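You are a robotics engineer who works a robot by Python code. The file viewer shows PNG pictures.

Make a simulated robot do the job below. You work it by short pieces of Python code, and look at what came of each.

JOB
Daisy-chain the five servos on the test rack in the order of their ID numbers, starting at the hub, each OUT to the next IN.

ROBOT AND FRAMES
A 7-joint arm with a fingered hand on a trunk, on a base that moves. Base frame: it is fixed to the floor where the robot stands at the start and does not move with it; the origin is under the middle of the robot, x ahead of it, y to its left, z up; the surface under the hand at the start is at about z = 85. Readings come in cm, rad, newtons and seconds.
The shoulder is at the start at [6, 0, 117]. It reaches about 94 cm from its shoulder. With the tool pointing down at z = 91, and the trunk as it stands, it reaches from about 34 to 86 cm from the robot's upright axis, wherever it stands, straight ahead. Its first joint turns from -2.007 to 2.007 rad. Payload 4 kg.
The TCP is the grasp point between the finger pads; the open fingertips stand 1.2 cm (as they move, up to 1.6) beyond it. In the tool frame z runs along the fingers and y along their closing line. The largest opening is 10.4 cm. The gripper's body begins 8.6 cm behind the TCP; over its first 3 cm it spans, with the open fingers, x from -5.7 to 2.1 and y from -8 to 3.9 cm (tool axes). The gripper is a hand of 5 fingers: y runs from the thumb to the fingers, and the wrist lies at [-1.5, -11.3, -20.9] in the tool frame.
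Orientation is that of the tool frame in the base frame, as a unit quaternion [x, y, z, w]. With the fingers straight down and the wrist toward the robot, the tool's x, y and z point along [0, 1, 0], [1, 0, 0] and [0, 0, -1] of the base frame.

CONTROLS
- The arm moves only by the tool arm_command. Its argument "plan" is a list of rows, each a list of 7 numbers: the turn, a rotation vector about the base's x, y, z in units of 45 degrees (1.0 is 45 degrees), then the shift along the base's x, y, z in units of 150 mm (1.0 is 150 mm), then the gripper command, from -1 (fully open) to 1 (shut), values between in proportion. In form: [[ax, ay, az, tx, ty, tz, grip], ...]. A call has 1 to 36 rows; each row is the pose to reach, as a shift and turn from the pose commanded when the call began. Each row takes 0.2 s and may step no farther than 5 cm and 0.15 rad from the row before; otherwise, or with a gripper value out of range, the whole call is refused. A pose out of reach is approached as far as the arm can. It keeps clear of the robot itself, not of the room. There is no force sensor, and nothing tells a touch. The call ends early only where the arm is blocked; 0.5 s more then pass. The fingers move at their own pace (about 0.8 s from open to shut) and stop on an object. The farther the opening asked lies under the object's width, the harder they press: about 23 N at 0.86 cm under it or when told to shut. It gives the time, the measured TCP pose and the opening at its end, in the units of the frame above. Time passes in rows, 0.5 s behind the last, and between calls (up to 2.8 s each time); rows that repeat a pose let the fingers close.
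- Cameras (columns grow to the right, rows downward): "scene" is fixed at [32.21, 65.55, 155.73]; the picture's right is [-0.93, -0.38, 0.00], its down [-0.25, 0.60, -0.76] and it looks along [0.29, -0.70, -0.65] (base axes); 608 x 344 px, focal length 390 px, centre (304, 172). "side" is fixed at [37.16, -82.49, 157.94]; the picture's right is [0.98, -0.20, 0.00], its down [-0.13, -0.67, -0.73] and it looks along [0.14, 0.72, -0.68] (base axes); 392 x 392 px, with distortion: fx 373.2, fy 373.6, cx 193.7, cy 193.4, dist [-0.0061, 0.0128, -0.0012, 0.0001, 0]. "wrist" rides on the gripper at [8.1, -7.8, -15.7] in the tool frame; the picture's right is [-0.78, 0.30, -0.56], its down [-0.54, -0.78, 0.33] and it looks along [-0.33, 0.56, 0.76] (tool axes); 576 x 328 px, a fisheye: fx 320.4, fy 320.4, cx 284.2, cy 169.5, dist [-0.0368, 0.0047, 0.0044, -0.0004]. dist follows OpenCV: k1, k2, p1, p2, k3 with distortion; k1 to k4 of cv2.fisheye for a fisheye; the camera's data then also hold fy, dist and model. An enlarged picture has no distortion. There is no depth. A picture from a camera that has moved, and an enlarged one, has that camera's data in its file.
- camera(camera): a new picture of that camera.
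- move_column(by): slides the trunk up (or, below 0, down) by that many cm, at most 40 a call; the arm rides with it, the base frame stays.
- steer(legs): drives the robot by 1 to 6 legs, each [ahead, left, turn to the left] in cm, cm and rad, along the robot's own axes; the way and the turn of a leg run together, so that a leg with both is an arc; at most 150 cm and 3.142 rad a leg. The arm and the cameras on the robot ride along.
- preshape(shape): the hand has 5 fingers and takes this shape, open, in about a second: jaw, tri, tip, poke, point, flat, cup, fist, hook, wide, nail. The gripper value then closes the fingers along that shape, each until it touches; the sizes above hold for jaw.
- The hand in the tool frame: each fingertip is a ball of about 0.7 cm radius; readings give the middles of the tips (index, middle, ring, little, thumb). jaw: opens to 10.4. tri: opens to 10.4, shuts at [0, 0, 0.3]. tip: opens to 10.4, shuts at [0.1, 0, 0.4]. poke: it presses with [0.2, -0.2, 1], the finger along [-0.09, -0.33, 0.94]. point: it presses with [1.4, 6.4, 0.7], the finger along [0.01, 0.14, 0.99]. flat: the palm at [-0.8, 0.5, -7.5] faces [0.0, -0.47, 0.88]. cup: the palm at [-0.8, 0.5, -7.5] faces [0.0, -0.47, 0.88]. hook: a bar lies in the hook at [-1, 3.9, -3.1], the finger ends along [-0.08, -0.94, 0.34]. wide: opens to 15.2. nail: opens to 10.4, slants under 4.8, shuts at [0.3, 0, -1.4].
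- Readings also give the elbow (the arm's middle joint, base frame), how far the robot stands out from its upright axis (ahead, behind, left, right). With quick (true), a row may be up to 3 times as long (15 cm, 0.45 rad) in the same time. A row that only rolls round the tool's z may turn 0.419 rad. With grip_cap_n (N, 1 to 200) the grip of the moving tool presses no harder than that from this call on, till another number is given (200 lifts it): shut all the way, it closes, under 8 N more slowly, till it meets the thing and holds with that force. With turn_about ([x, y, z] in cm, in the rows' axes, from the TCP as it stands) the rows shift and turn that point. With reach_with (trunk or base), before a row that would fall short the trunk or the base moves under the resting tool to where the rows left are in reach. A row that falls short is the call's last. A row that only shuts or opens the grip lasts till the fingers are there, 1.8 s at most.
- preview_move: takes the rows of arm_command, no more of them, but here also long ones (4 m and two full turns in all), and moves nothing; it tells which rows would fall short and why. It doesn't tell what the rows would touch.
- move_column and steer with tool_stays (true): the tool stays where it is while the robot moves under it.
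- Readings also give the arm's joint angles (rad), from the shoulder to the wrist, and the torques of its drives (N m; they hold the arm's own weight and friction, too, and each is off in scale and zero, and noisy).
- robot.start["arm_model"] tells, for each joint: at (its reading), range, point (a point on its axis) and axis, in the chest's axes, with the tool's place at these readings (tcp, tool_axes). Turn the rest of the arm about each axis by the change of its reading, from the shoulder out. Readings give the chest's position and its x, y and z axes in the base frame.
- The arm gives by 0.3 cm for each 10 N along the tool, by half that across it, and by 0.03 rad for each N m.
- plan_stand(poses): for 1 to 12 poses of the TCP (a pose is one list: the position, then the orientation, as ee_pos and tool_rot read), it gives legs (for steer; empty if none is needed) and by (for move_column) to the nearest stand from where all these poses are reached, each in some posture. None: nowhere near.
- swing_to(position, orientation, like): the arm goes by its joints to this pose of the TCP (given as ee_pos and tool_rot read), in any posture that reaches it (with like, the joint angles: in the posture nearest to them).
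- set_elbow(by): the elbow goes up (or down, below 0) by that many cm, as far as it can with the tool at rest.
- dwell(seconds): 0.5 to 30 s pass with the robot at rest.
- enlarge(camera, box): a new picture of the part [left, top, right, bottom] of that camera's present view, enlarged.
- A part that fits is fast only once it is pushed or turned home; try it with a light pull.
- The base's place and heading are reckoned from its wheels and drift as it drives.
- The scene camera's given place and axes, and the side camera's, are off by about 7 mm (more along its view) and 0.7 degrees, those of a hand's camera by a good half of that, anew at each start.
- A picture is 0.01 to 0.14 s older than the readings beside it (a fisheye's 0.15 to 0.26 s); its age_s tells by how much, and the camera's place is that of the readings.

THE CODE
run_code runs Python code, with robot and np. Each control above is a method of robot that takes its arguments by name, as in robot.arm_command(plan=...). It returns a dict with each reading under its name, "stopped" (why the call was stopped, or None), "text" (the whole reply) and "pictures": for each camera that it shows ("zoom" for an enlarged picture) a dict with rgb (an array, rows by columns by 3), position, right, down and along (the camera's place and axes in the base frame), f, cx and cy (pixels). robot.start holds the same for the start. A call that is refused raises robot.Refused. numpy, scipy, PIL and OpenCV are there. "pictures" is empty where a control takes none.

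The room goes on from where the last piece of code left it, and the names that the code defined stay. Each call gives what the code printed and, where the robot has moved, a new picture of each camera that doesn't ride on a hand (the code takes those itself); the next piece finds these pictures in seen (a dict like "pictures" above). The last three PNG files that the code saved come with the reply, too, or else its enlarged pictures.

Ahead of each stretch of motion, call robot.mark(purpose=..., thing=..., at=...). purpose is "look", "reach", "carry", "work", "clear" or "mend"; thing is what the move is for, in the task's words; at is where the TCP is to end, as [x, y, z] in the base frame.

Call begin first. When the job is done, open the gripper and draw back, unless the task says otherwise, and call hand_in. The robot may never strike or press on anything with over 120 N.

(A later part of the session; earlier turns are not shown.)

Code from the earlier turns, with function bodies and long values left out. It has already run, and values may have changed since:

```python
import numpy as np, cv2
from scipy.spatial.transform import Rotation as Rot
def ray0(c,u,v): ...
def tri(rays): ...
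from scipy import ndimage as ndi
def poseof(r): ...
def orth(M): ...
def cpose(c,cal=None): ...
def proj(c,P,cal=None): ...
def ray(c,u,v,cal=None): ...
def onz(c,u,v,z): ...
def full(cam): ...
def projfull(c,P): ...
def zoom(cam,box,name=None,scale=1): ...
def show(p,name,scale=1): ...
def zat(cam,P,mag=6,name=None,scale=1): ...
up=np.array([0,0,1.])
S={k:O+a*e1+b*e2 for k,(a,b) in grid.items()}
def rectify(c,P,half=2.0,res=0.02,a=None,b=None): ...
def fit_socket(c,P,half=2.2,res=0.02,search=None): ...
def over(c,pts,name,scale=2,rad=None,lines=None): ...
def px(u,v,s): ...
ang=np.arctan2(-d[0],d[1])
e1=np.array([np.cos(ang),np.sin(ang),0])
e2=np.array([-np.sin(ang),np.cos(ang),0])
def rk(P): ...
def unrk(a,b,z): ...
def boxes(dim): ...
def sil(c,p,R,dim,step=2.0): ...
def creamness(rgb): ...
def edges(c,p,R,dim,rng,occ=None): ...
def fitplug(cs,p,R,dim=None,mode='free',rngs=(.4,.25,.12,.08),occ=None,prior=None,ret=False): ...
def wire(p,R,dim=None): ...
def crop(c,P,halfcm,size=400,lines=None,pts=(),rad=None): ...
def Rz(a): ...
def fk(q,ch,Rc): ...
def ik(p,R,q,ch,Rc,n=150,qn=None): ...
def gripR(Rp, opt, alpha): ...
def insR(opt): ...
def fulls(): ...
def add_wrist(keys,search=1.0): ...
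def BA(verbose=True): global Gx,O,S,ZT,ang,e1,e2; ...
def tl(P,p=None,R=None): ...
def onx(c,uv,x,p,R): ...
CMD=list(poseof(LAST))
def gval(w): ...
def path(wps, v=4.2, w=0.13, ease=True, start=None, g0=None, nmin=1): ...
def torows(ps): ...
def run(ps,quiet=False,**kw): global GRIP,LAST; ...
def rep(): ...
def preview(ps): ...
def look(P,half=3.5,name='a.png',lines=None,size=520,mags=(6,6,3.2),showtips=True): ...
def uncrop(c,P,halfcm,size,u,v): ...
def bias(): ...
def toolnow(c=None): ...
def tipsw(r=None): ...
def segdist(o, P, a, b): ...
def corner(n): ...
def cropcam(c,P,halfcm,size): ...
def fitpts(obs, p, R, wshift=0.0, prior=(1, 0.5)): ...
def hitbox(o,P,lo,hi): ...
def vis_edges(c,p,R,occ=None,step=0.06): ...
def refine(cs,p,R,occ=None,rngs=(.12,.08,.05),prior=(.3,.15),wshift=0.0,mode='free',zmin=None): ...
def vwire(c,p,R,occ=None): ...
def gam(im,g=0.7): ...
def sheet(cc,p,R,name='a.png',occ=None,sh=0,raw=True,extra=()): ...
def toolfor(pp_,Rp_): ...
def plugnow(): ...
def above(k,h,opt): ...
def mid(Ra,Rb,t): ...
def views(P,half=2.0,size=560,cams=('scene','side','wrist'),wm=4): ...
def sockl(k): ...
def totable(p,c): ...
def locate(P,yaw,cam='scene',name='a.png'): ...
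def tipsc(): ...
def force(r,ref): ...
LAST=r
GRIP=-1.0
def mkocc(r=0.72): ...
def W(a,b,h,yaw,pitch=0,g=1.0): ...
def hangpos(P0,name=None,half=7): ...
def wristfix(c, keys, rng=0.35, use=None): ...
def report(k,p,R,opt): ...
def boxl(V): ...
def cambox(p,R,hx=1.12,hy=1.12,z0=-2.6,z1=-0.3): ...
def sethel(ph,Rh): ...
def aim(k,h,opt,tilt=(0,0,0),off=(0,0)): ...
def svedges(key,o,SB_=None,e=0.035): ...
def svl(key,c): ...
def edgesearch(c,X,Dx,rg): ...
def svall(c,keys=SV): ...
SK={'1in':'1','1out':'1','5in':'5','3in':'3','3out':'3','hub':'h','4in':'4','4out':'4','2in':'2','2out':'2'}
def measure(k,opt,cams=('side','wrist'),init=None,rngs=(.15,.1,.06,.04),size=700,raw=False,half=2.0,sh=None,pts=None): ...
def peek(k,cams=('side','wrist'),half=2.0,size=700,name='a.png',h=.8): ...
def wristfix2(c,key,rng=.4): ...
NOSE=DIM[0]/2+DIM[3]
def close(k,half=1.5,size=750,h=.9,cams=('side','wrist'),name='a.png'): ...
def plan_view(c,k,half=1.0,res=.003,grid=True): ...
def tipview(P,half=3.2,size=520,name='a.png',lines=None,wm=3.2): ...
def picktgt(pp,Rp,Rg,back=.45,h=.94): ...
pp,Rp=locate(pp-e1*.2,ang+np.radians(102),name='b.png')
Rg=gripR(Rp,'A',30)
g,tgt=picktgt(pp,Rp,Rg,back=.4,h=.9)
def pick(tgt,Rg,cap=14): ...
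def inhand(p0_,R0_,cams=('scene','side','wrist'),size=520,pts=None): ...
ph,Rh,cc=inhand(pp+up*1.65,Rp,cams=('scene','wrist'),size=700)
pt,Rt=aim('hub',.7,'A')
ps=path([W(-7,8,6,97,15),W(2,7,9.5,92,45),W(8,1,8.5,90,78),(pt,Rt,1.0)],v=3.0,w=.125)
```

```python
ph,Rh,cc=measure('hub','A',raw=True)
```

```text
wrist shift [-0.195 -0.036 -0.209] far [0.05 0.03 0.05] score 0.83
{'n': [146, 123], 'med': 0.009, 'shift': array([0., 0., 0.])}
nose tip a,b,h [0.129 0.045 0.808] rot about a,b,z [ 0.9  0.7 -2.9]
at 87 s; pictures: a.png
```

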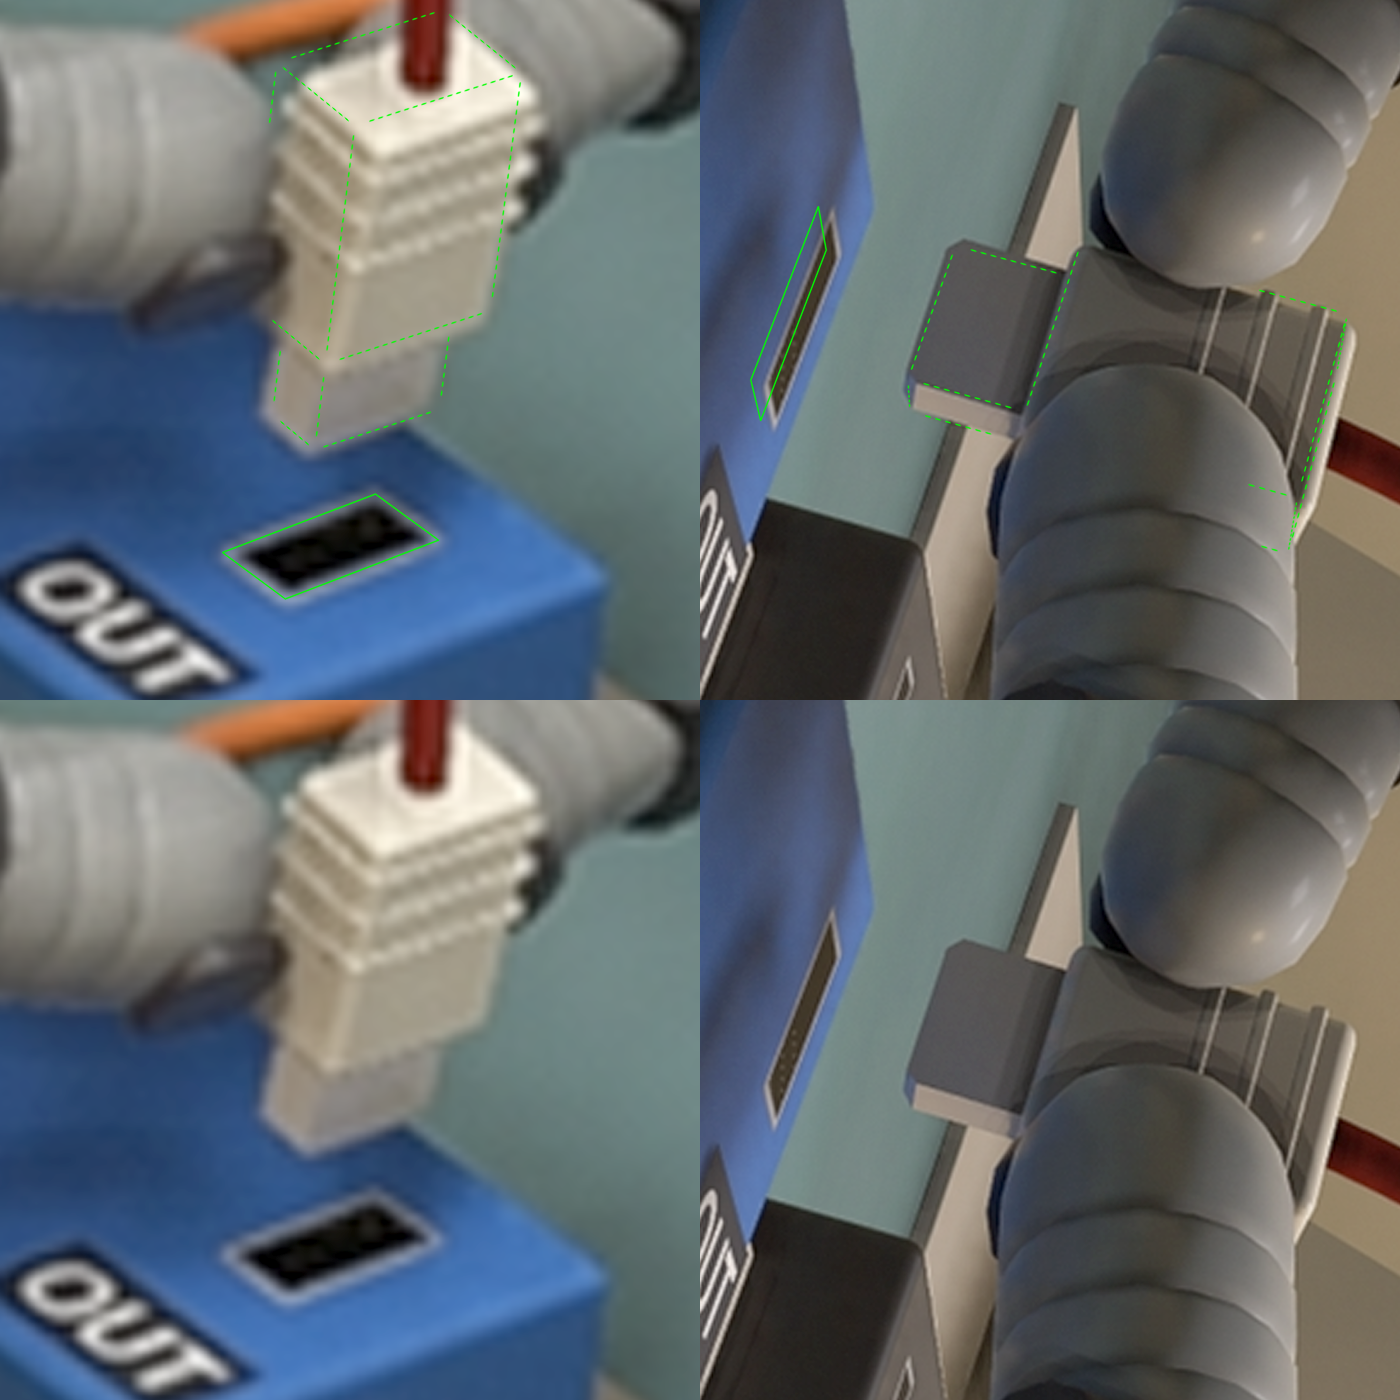

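```python
from scipy.optimize import differential_evolution
def globfit(cc,pn,Rn,occ,zmin=None,tr=.4,rr=(14,9,7)):
    sc=[]
    for c in cc:
        V=[v for v in vis_edges(c,pn,Rn,occ,.07) if zmin is None or (Rn@v[0]+pn)[2]>zmin]
        if not V: continue
        X=np.array([Rn@v[0] for v in V]); Dx=np.array([Rn[:,v[1]] for v in V]); wt=np.array([1 if v[2] else .6 for v in V])
        o,Rc=cpose(c); ppc=c['f']/((pn-o)@Rc[:,2]); sg=ppc*(.022 if c['name']=='wrist' else .035)
        Lr=ndi.gaussian_filter(np.log(c['rgb'].astype(np.float32)+10),(sg,sg,0)); d=proj(c,pn+X+.01*Dx)-proj(c,pn+X); d/=np.linalg.norm(d,axis=1)[:,None]
        sc.append((c,o,Rc,X,np.c_[d[:,1],-d[:,0]],np.gradient(Lr,axis=1)*sg,np.gradient(Lr,axis=0)*sg,wt/wt.sum()))
    B_=np.array([e1,e2,up])
    def f(x):
        x=x.T.reshape(-1,6); Rm=Rot.from_rotvec(np.radians(x[:,3:])@B_).as_matrix(); s=np.zeros(len(x))
        for c,o,Rc,X,N,gx,gy,wt in sc:
            Y=(np.einsum('nij,kj->nki',Rm,X)+(pn+x[:,:3]@B_-o)[:,None])@Rc; h,w=gx.shape[:2]
            u=np.clip(np.rint(c['f']*Y[...,0]/Y[...,2]+c['cx']).astype(int),0,w-1); v=np.clip(np.rint(c['f']*Y[...,1]/Y[...,2]+c['cy']).astype(int),0,h-1)
            g_=np.linalg.norm(gx[v,u]*N[None,:,:1]+gy[v,u]*N[None,:,1:],axis=-1); s-=(np.sqrt(np.minimum(g_,.25))*wt).sum(1)
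        return s+0.004*((x[:,:3]/tr)**2).sum(1)+0.004*((x[:,3:]/np.array(rr))**2).sum(1)
    best=None
    for seed in (0,1,2):
        o=differential_evolution(f,[(-tr,tr)]*3+[(-r,r) for r in rr],vectorized=True,updating='deferred',popsize=40,maxiter=120,tol=1e-4,seed=seed,polish=False)
        if best is None or o.fun<best.fun: best=o
    x=best.x; return pn+x[:3]@B_,Rot.from_rotvec(np.radians(x[3:])@B_).as_matrix()@Rn,best.fun
def wloc(k,cw):
    o=cpose(cw)[0]; sh=wristfix2(zat('wrist',S[k],2.6),SK[k]); cw['position']=np.array(cw['position'])-sh
    if cpose(cw)[0][2]-S[k][2]>1.6: wristfix(cw,[k],rng=.14)
def measure(k,opt,cams=('side','wrist'),init=None,size=700,raw=False,half=2.0,tr=.4):
    pn,Rn=init or plugnow(); cc=views((pn+S[k])/2+up*.3,half,size,cams=cams,wm=4.4)
    for c in cc:
        if c['name']=='wrist': wloc(k,c)
    occ=mkocc(); zmin=S[k][2]+.08
    p_,R_,fv=globfit(cc,pn,Rn,occ,zmin,tr); report(k,p_,R_,opt)
    ph,Rh,i=refine(cc,p_,R_,occ,rngs=(.05,.04),zmin=zmin); print(i,round(fv,3)); report(k,ph,Rh,opt)
    sheet(cc,ph,Rh,occ=occ,raw=raw,extra=sockl(k)); return ph,Rh,cc
import time; t_=time.time(); ph,Rh,cc=measure('hub','A'); print(time.time()-t_)
```

```text
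wrist shift [-0.194 -0.035 -0.209] far [0.05 0.03 0.05] score 0.83
wrist shift [ 0.005 -0.021  0.087] score -0.22
nose tip a,b,h [0.145 0.109 0.703] rot about a,b,z [3.6 1.1 0.1]
{'n': [162, 94], 'med': 0.005, 'shift': array([0., 0., 0.])} -0.819
nose tip a,b,h [0.129 0.136 0.712] rot about a,b,z [5.3 2.  0.1]
43.8869354724884
at 87 s; pictures: a.png
```

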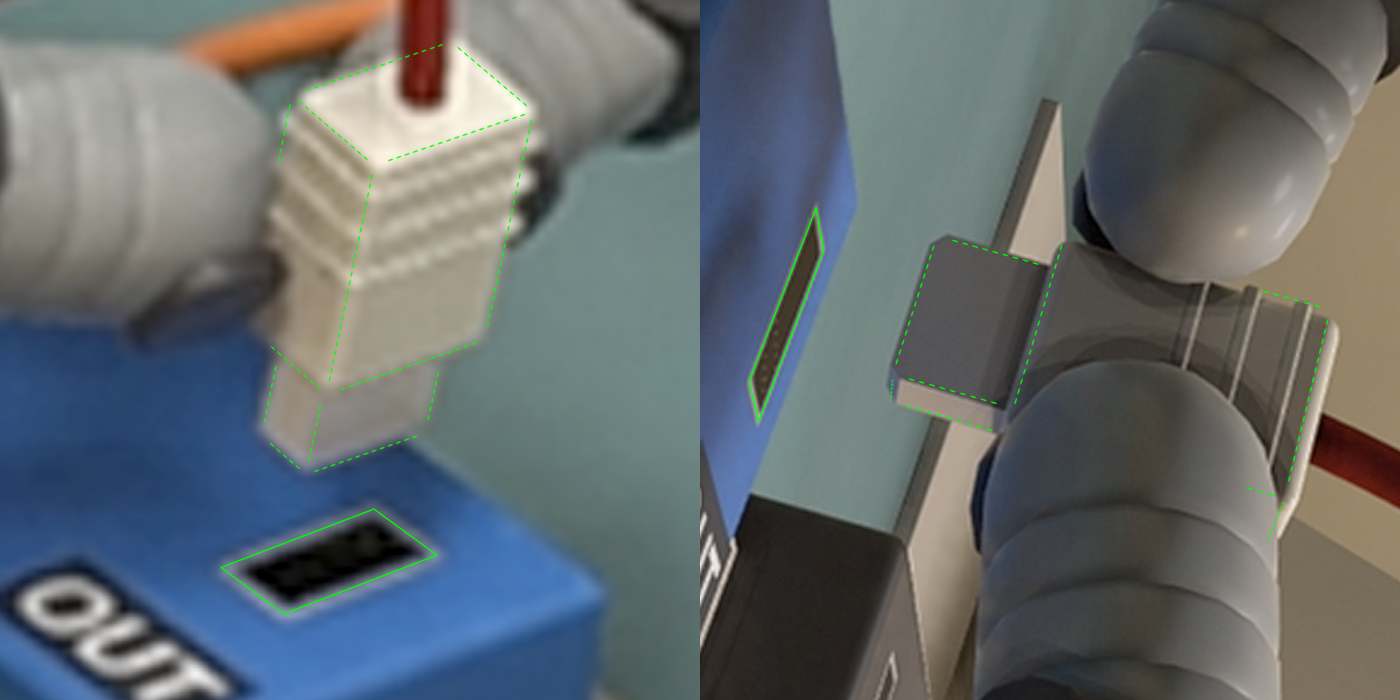

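```python
sethel(ph,Rh); pt,Rt=aim('hub',0,'A',(1.0,0,0),off=(.01,0)); print(rk(cambox(pt-up*.55,Rt))[:,2].min())
robot.mark(purpose='work',thing='red cable plug into HUB OUT',at=(pt-up*.55).tolist()); ref=LAST
run([(pt+up*.45,Rt,1.0),(pt+up*.22,Rt,1.0),(pt+up*.05,Rt,1.0),(pt-up*.15,Rt,1.0),(pt-up*.35-e1*.02,Rt,1.0),(pt-up*.55-e1*.04,Rt,1.0)],grip_cap_n=200)
print('F',force(LAST,ref))
```

```text
88.63202313778687
t 89.0 tcp [ 9.357 -3.332 89.36 ] err [0.179 0.044 0.268] rot [ 0.06 -0.16 -0.09] w 0.38 tips [0.32, 0.75, -1.21] [0.18, -1.32, -1.5] 
 q [-0.459, 1.145, -0.054, 1.482, 1.555, -1.049, -1.742] tau [0.17, -22.89, -1.3, -2.18, -0.31, -0.31, 0.14] elbow [-19.   8. 131.]
["joints allow a turn about the tool's z of: [1.745, -0.873]"]
F [ 1.9 -0.   2. ]
at 89 s; pictures: scene, side
```

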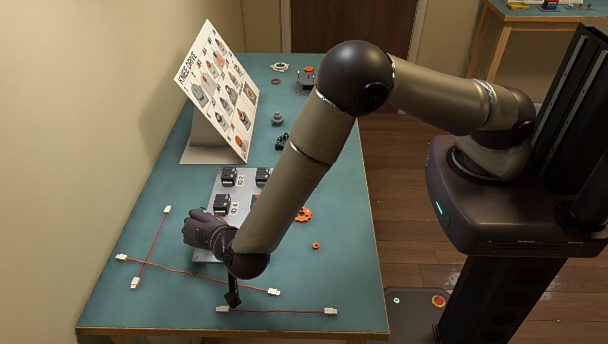

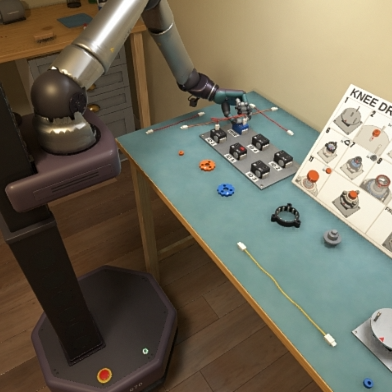

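```python
cc=peek('hub',half=1.7,size=750,h=.9)
```

```text
at 89 s; pictures: a.png
```

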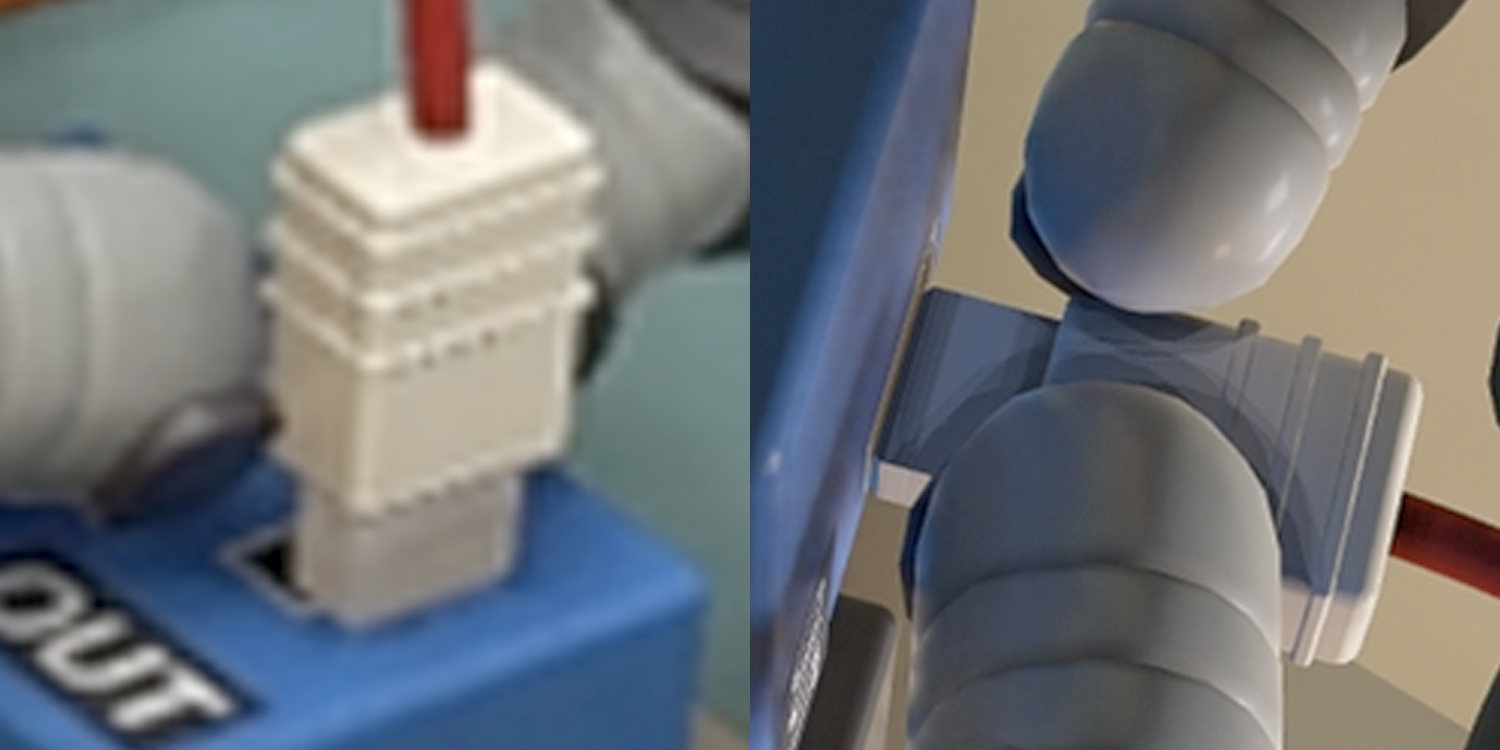

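```python
p_,R_=CMD[0].copy(),CMD[1].copy()
robot.mark(purpose='mend',thing='red cable plug over HUB OUT (missed by 2.5 mm)',at=(p_+up*.55).tolist())
run([(p_+up*.45,R_,1.0),(p_+up*.55+e2*.2,R_,1.0)])
```

```text
t 90.2 tcp [ 9.091 -3.271 89.63 ] err [-0.087 -0.095 -0.012] rot [-0.08  0.01  0.08] w 0.25 tips [0.32, 0.75, -1.21] [0.28, -1.18, -1.56] 
 q [-0.461, 1.133, -0.051, 1.491, 1.559, -1.051, -1.747] tau [-0.55, -25.91, -1.44, -3.32, -0.65, -0.7, 0.05] elbow [-18.   8. 132.]
["joints allow a turn about the tool's z of: [1.745, -0.873]"]
at 90 s; pictures: scene, side
```

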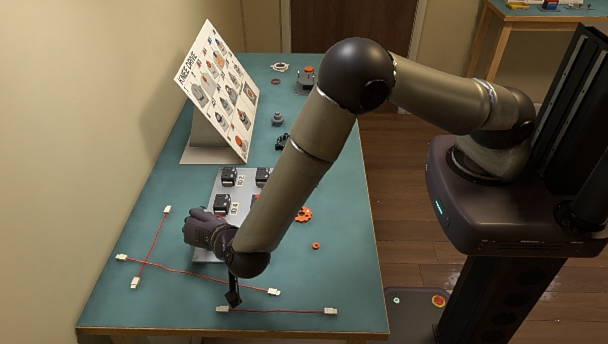

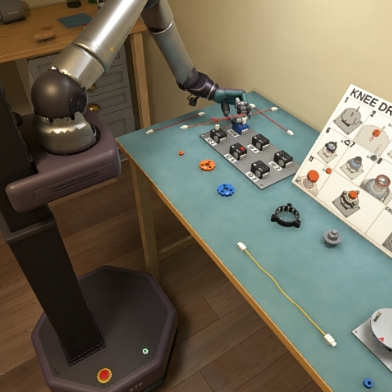

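```python
ph,Rh,cc=measure('hub','A',init=above('hub',.2,'A'),half=1.8,size=750)
```

```text
wrist shift [-0.052 -0.008 -0.161] far [ 0.05  0.06 -0.04] score 0.81
wrist shift [-0.017 -0.02   0.024] score 0.17
nose tip a,b,h [-0.118 -0.152  0.282] rot about a,b,z [-0.5 -1.  -2.5]
{'n': [171, 72], 'med': 0.005, 'shift': array([0., 0., 0.])} -0.857
nose tip a,b,h [-0.119 -0.174  0.299] rot about a,b,z [-0.8 -0.9 -3.2]
at 90 s; pictures: a.png
```

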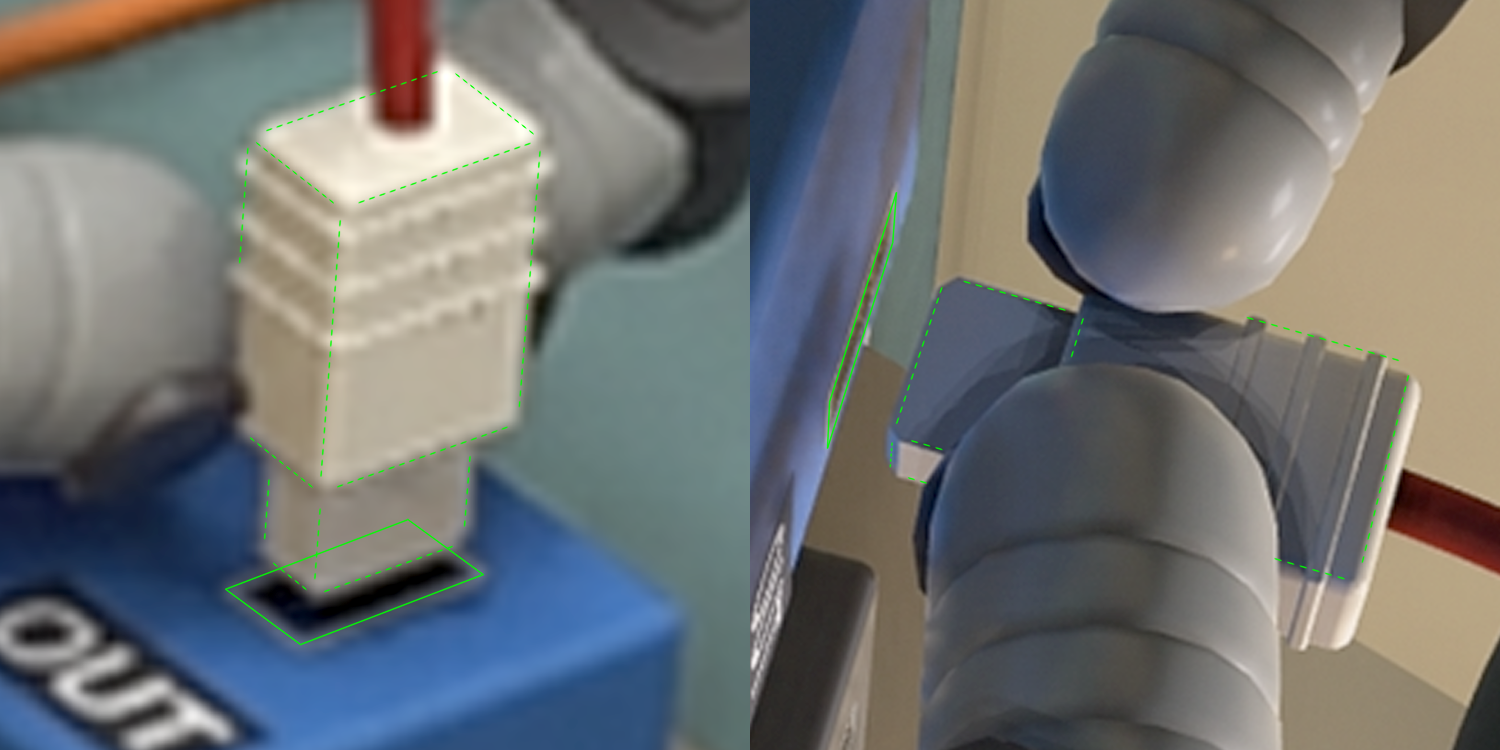

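```python
p_,R_=CMD[0].copy(),CMD[1].copy(); d=e1*.08+e2*.18
run([(p_+d-up*.08,R_,1.0),(p_+d-up*.2,R_,1.0)],grip_cap_n=16)
```

```text
t 91.3 tcp [ 9.43  -2.953 89.47 ] err [0.172 0.043 0.028] rot [-0.08  0.01  0.08] w 0.32 tips [0.32, 0.8, -1.3] [0.4, -1.19, -1.5] 
 q [-0.461, 1.141, -0.049, 1.48, 1.562, -1.054, -1.752] tau [-0.56, -25.86, -1.51, -3.13, -0.86, -0.62, 0.12] elbow [-18.   8. 132.]
["joints allow a turn about the tool's z of: [1.745, -0.873]"]
at 91 s; pictures: scene, side
```

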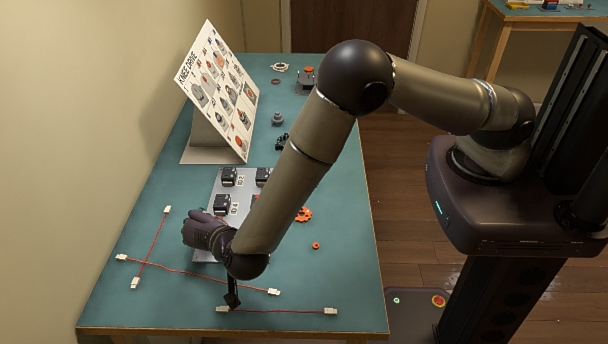

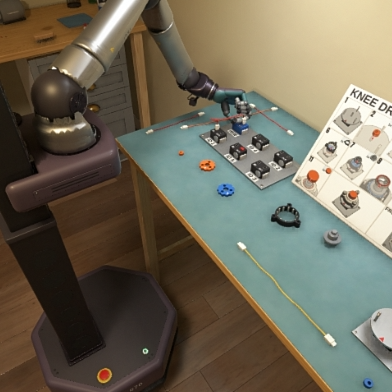

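```python
ph,Rh,cc=measure('hub','A',init=above('hub',.12,'A'),half=1.8,size=750,tr=.3)
```

```text
wrist shift [-0.112 -0.046 -0.044] far [ 0.02  0.03 -0.1 ] score 0.81
nose tip a,b,h [0.153 0.055 0.116] rot about a,b,z [-2.6 -7.  -2.1]
{'n': [173, 88], 'med': 0.005, 'shift': array([0., 0., 0.])} -0.859
nose tip a,b,h [0.154 0.057 0.125] rot about a,b,z [-2.5 -6.7 -2.4]
at 91 s; pictures: a.png
```

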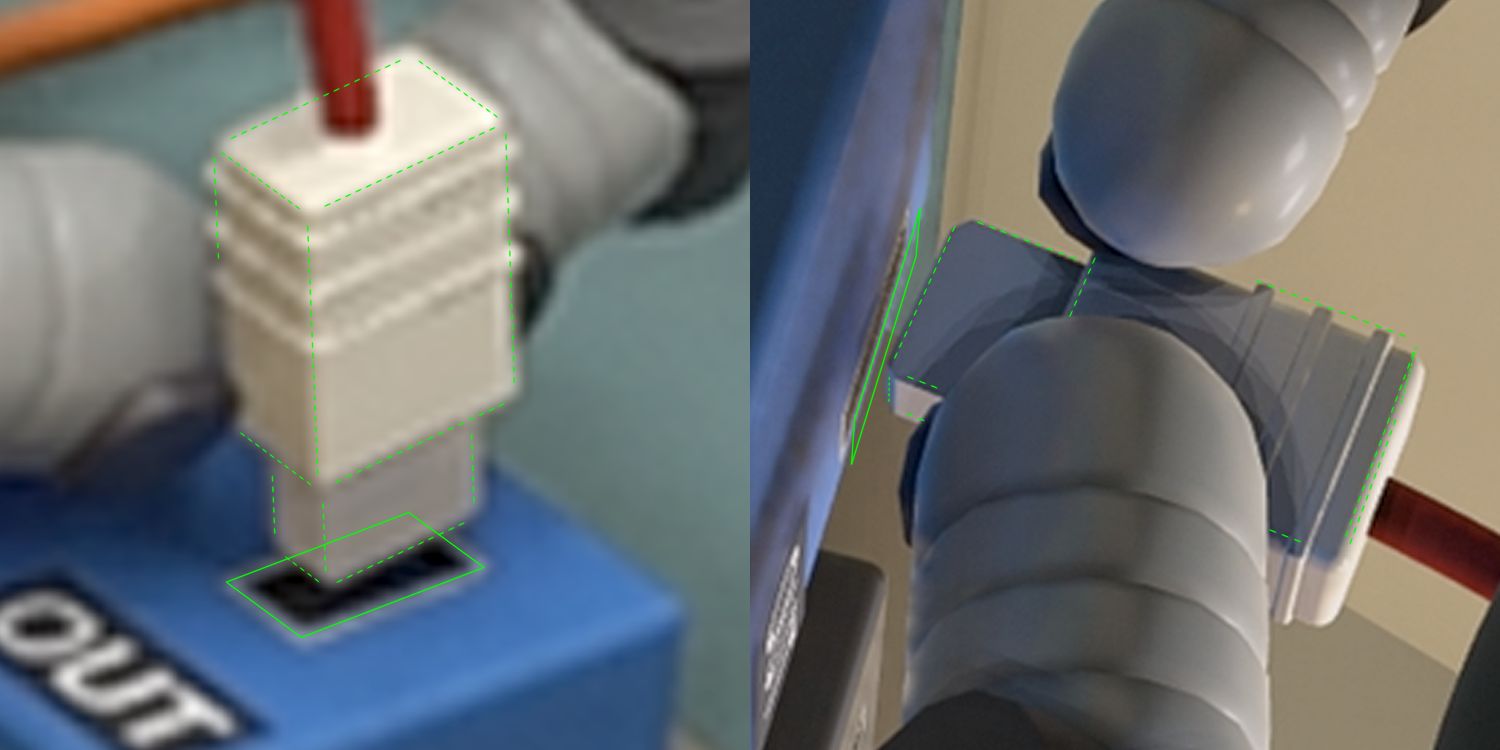

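```python
sethel(ph,Rh); pt,Rt=aim('hub',0,'A',(-2.5,-1.5,-1),off=(.04,.03)); print(rk(cambox(pt-up*.55,Rt))[:,2].min())
robot.mark(purpose='work',thing='red cable plug into HUB OUT',at=(pt-up*.55).tolist()); ref=LAST
run([(pt+up*.12,Rt,1.0),(pt+up*.06,Rt,1.0),(pt-up*.1,Rt,1.0),(pt-up*.3,Rt,1.0),(pt-up*.5-e1*.02,Rt,1.0)])
print('F',force(LAST,ref))
```

```text
88.94633870448546
t 92.8 tcp [ 9.271 -3.03  89.26 ] err [ 0.075 -0.01   0.456] rot [ 0.11 -0.21 -0.09] w 0.3 tips [0.61, 0.69, -1.24] [0.32, -1.19, -1.45] 
 q [-0.431, 1.134, -0.024, 1.464, 1.59, -1.019, -1.869] tau [-0.01, -19.62, 0.95, -1.61, 0.57, 0.48, 0.14] elbow [-18.   7. 132.]
["joints allow a turn about the tool's z of: [1.745, -0.698]"]
F [-1.1  0.4 11.8]
at 93 s; pictures: scene, side
```

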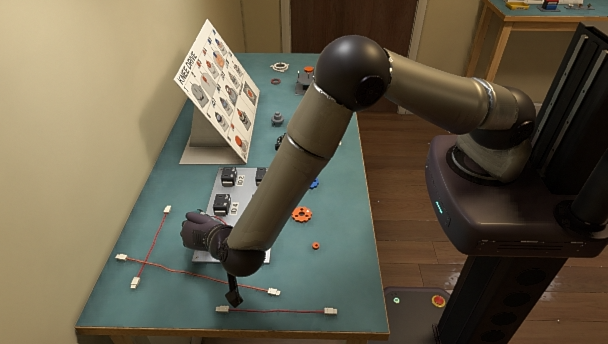

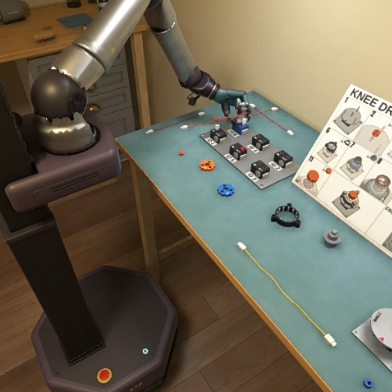

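```python
cc=peek('hub',half=1.7,size=750,h=.9)
```

```text
at 93 s; pictures: a.png
```

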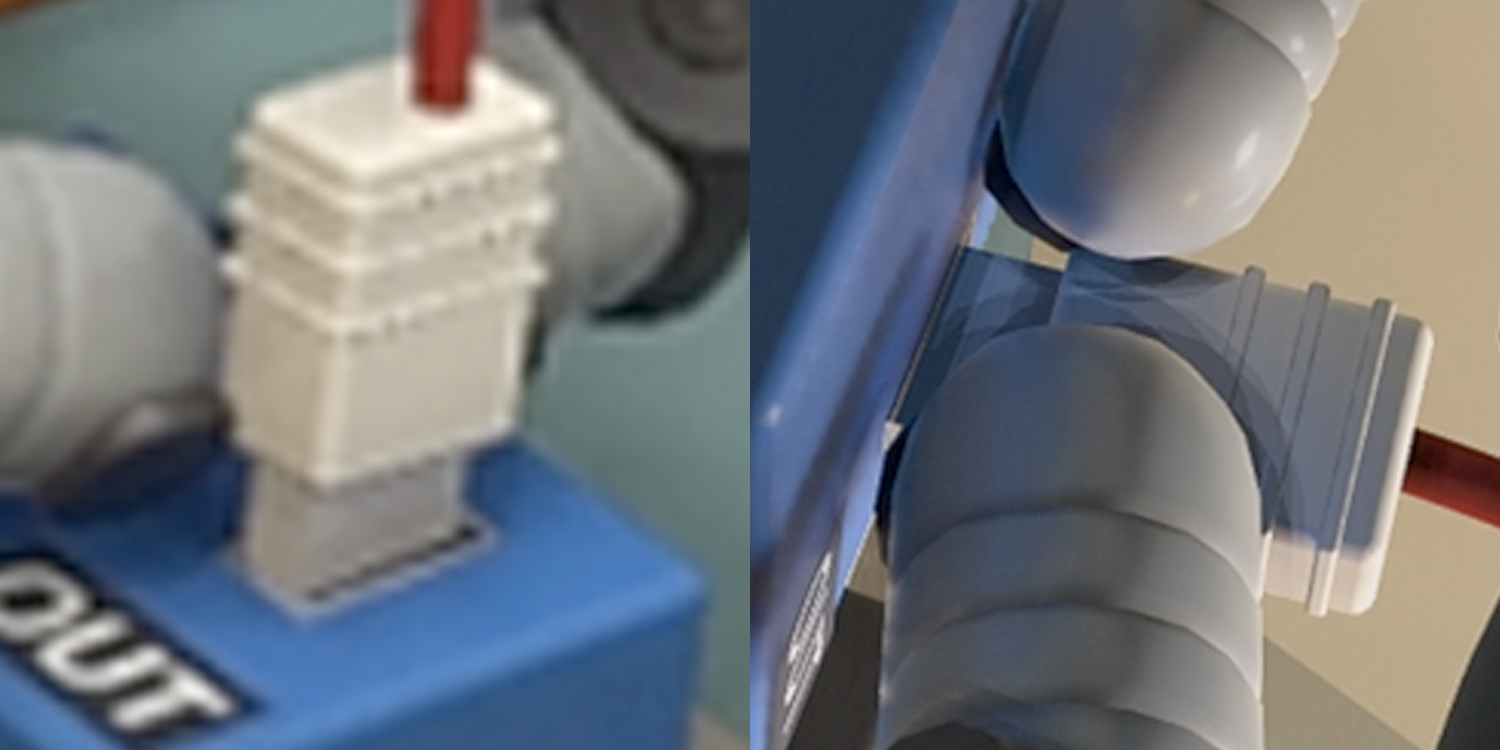

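```python
ph,Rh,cc=measure('hub','A',init=above('hub',-.18,'A'),half=1.8,size=750,tr=.25)
show(plan_view(zat('side',S['hub'],6),'hub'),'b.png')
```

```text
wrist shift [-0.144 -0.064 -0.045] far [0.06 0.06 0.03] score 0.79
wrist shift [-0.096 -0.099  0.027] score 0.14
nose tip a,b,h [ 0.032  0.171 -0.167] rot about a,b,z [-0.6  4.6 -2.3]
{'n': [144, 55], 'med': 0.006, 'shift': array([0., 0., 0.])} -0.892
nose tip a,b,h [ 0.025  0.145 -0.15 ] rot about a,b,z [-1.   4.6 -2.3]
at 93 s; pictures: a.png, b.png
```

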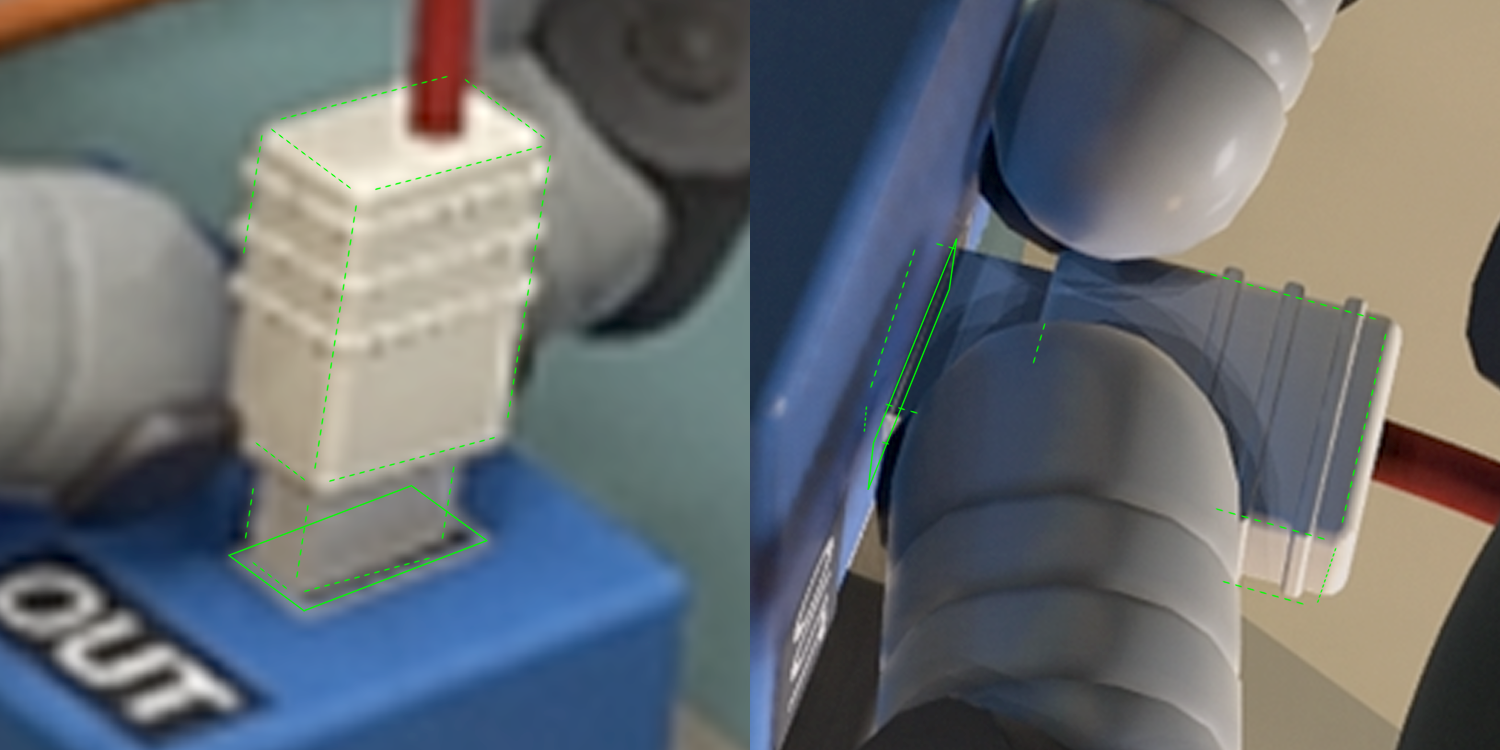

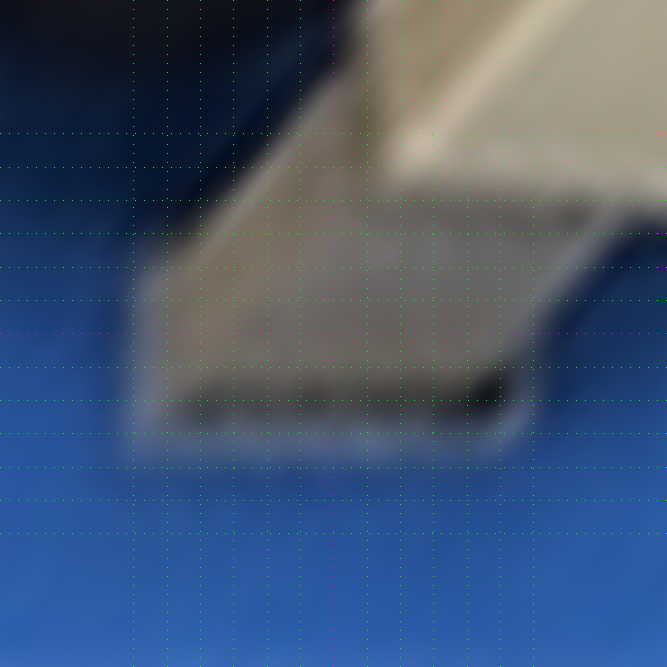

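```python
p_,R_=CMD[0].copy(),CMD[1].copy()
HELD=[(S['hub']+np.array([0,0,-.08])+e2*.08-Rh[:,0]*NOSE-(p_+up*.4))@R_,R_.T@Rh]
print(HELD[0],np.degrees(Rot.from_matrix(gripR(np.eye(3),'A',30).T.T@HELD[1]).as_rotvec()))
end=W(6,11.5,.5,70); print(rk(end[0]))
ps=path([(p_+up*2.0,R_,1.0),W(8,3,8.5,82,55),W(6.5,10,5,72,10),W(6,11.5,1.6,70)],v=3.0,w=.13)
print(len(ps),[rk(x).round(2) for x in (ps[-1][0]+ps[-1][1]@np.array([[.3,.8,-1.3],[.3,-1.2,-1.45],[-4.3,.3,-4.0]]).T.T[0],)])
robot.mark(purpose='mend',thing='red cable plug (set down to grip it anew)',at=end[0].tolist())
run(ps,grip_cap_n=14)
ph,Rh,cc=inhand(*plugnow(),cams=('scene','wrist'),size=700)
```

```text
[-0.469 -0.116 -0.897] [2.074 2.188 1.921]
[ 6.451 12.262 84.972]
15 [array([ 6.99, 11.57, 87.36])]
t 96.4 tcp [ 6.428 12.317 86.18 ] err [-0.024  0.056  0.108] rot [-0.03 -0.01  0.04] w 0.01 tips [0.48, 0.26, -1.42] [0.21, -0.7, -1.59] 
 q [0.188, 1.108, 0.565, 1.861, 0.365, -0.67, 0.019] tau [-0.14, -21.93, 5.53, -2.34, -0.71, -0.41, 0.04] elbow [-16. -12. 133.]
["joints allow a turn about the tool's z of: [5.585, -6.109]"]
[ 6.338 10.92  87.007] [ 2.113  0.947 -5.981] {'n': [18, 16], 'med': 0.007, 'shift': array([-0.   , -0.001,  0.   ])} in tool [-0.599  0.429 -1.464]
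at 96 s; pictures: scene, side, a.png
```

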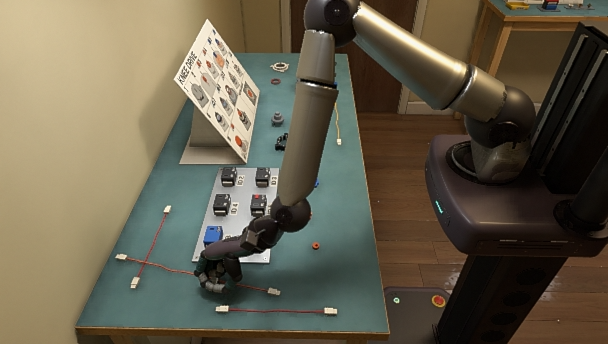

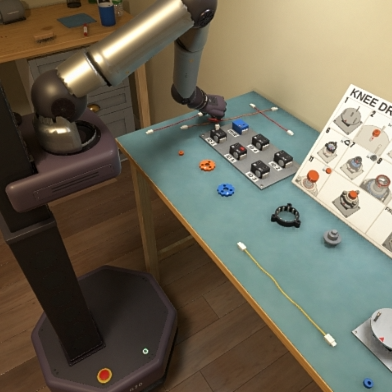

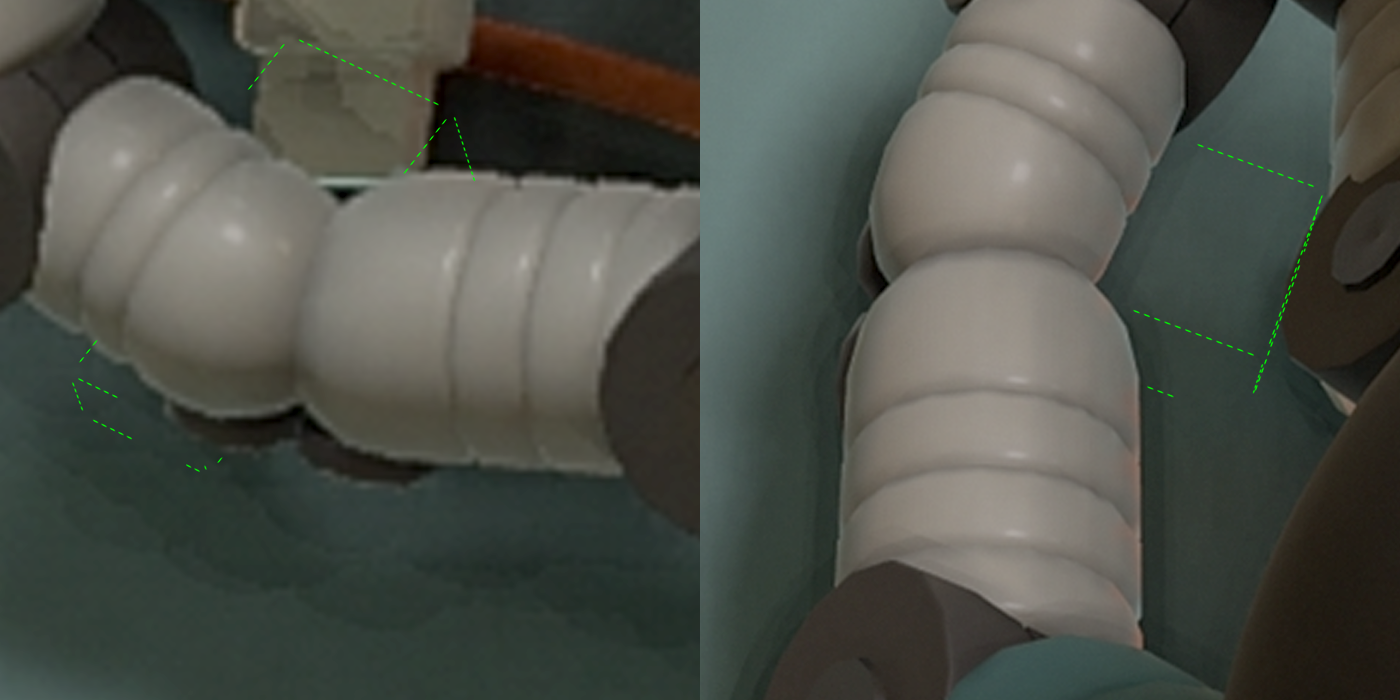

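```python
p_,R_=CMD[0].copy(),CMD[1].copy()
robot.mark(purpose='mend',thing='red cable plug (slipped onto the table)',at=(p_+up*5).tolist())
run(path([(p_+up*5,R_,gval(2.3))],v=2.5))
```

```text
t 97.8 tcp [ 6.392 12.31  91.2  ] err [-0.059  0.048  0.128] rot [-0.04 -0.05  0.2 ] w 2.2 tips [0.29, 1.89, -1.32] [0.32, -1.85, -1.51] 
 q [0.185, 0.956, 0.571, 1.911, 0.466, -0.592, -0.003] tau [-0.02, -21.63, 4.76, -2.3, -0.56, -0.41, 0.01] elbow [-19. -11. 137.]
["joints allow a turn about the tool's z of: [5.585, -1.047]"]
at 98 s; pictures: scene, side
```

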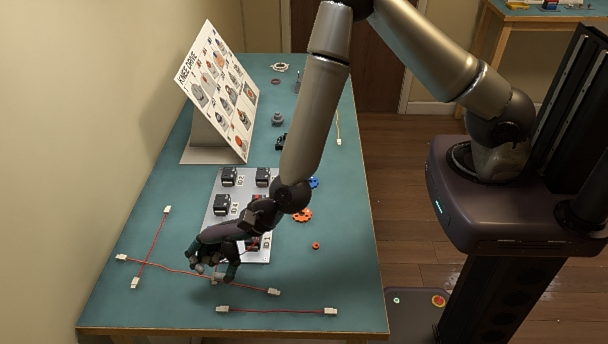

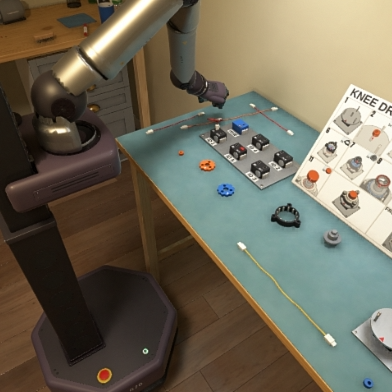

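```python
cc=views(unrk(5,8.5,85.5),4.5,520,wm=2.2); show(np.hstack([gam(c['rgb']) for c in cc]),'a.png')
zoom('side',[180,85,260,165],'b.png',2)
```

```text
at 98 s; pictures: a.png, b.png
```

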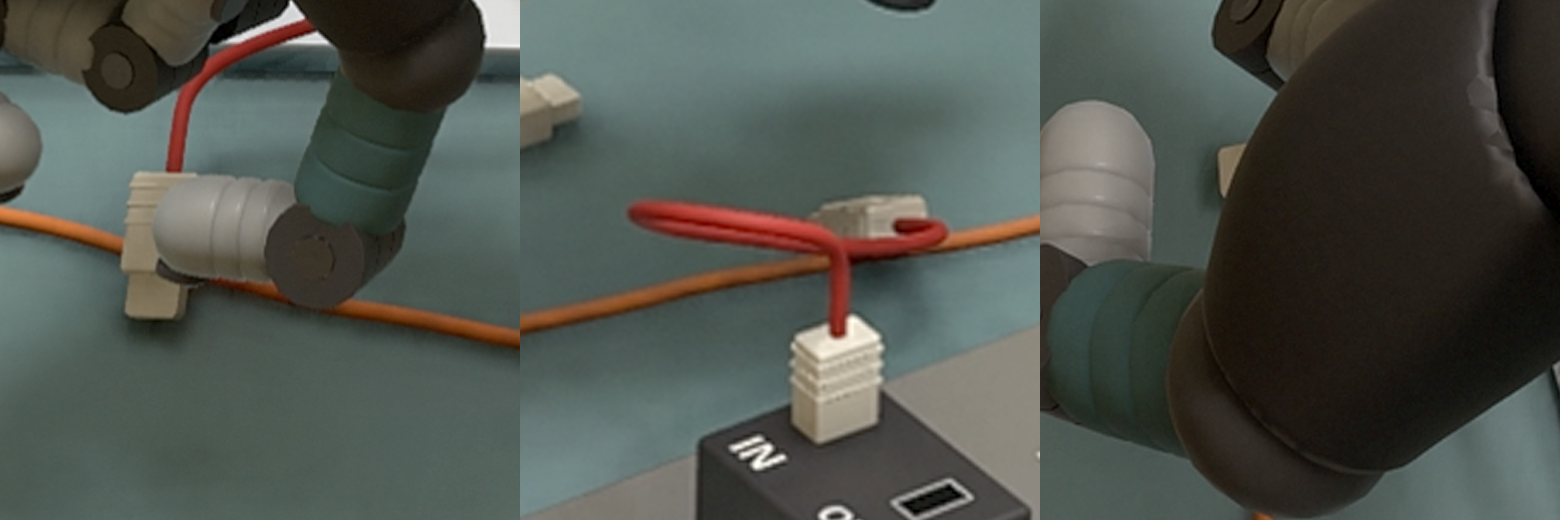

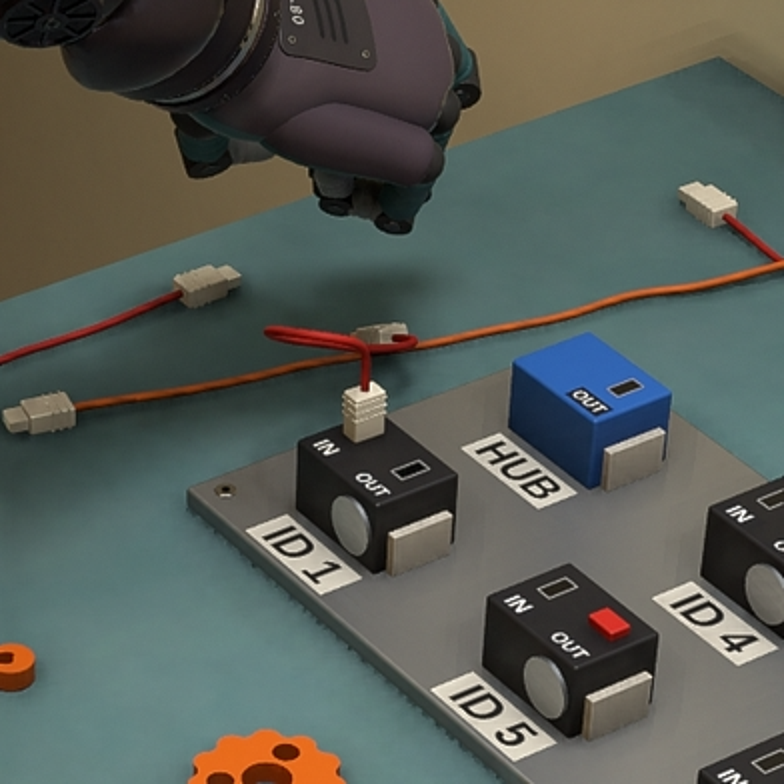

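```python
P,d=tri([ray(cc[0],175,175),ray(cc[1],380,225)]); print(rk(P),d)
cc=views(P+e2*.9,2.0,700,cams=('scene','side')); show(np.hstack([gam(c['rgb']) for c in cc]),'a.png')
```

```text
[ 6.622  7.304 86.252] [0.028480131682539822, 0.028480131682547982]
at 98 s; pictures: a.png
```

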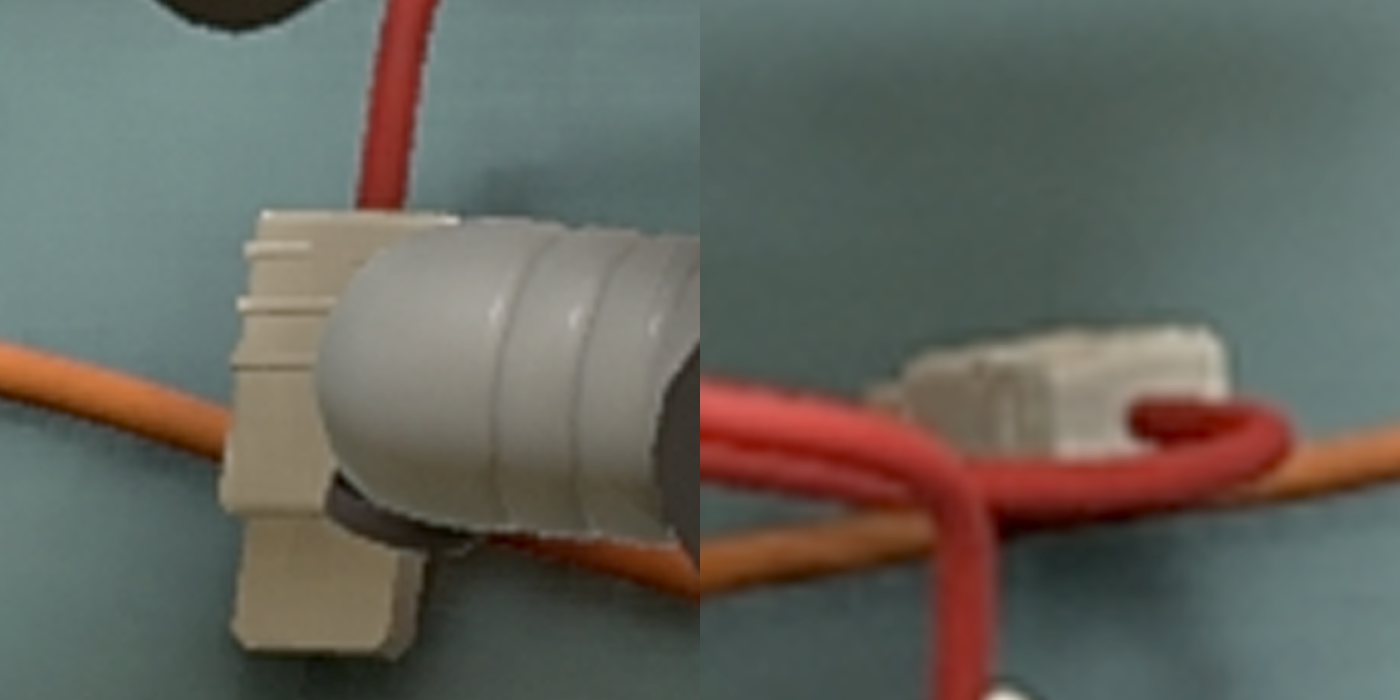

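```python
R0_=Rz(ang+np.pi/2)@Rot.from_rotvec([0,.45,0]).as_matrix()
pp,Rp,i=fitpts([(cc[0],{'r-+':(263,214),'r++':(460,218),'f-+':(223,508),'n-+':(234,648),'n++':(388,654)}),(cc[1],{'r-+':(520,332),'r++':(352,365),'c':(440,415),'f++':(205,364)})],P+R0_[:,0]*.8,R0_); print(i['res'])
print(rk(pp),np.degrees(Rot.from_matrix(Rz(ang).T@Rp).as_euler('ZYX')),rk(pp+Rp@corner('n0-')))
sheet(cc,pp,Rp,raw=False)
```

```text
[-0.05  0.04 -0.08  0.03 -0.01 -0.04  0.03 -0.08 -0.01 -0.1  -0.03  0.01 -0.04  0.01  0.    0.01 -0.02  0.01]
[ 6.665  8.08  85.87 ] [88.993 27.408  7.086] [ 6.661  9.309 85.004]
at 98 s; pictures: a.png
```

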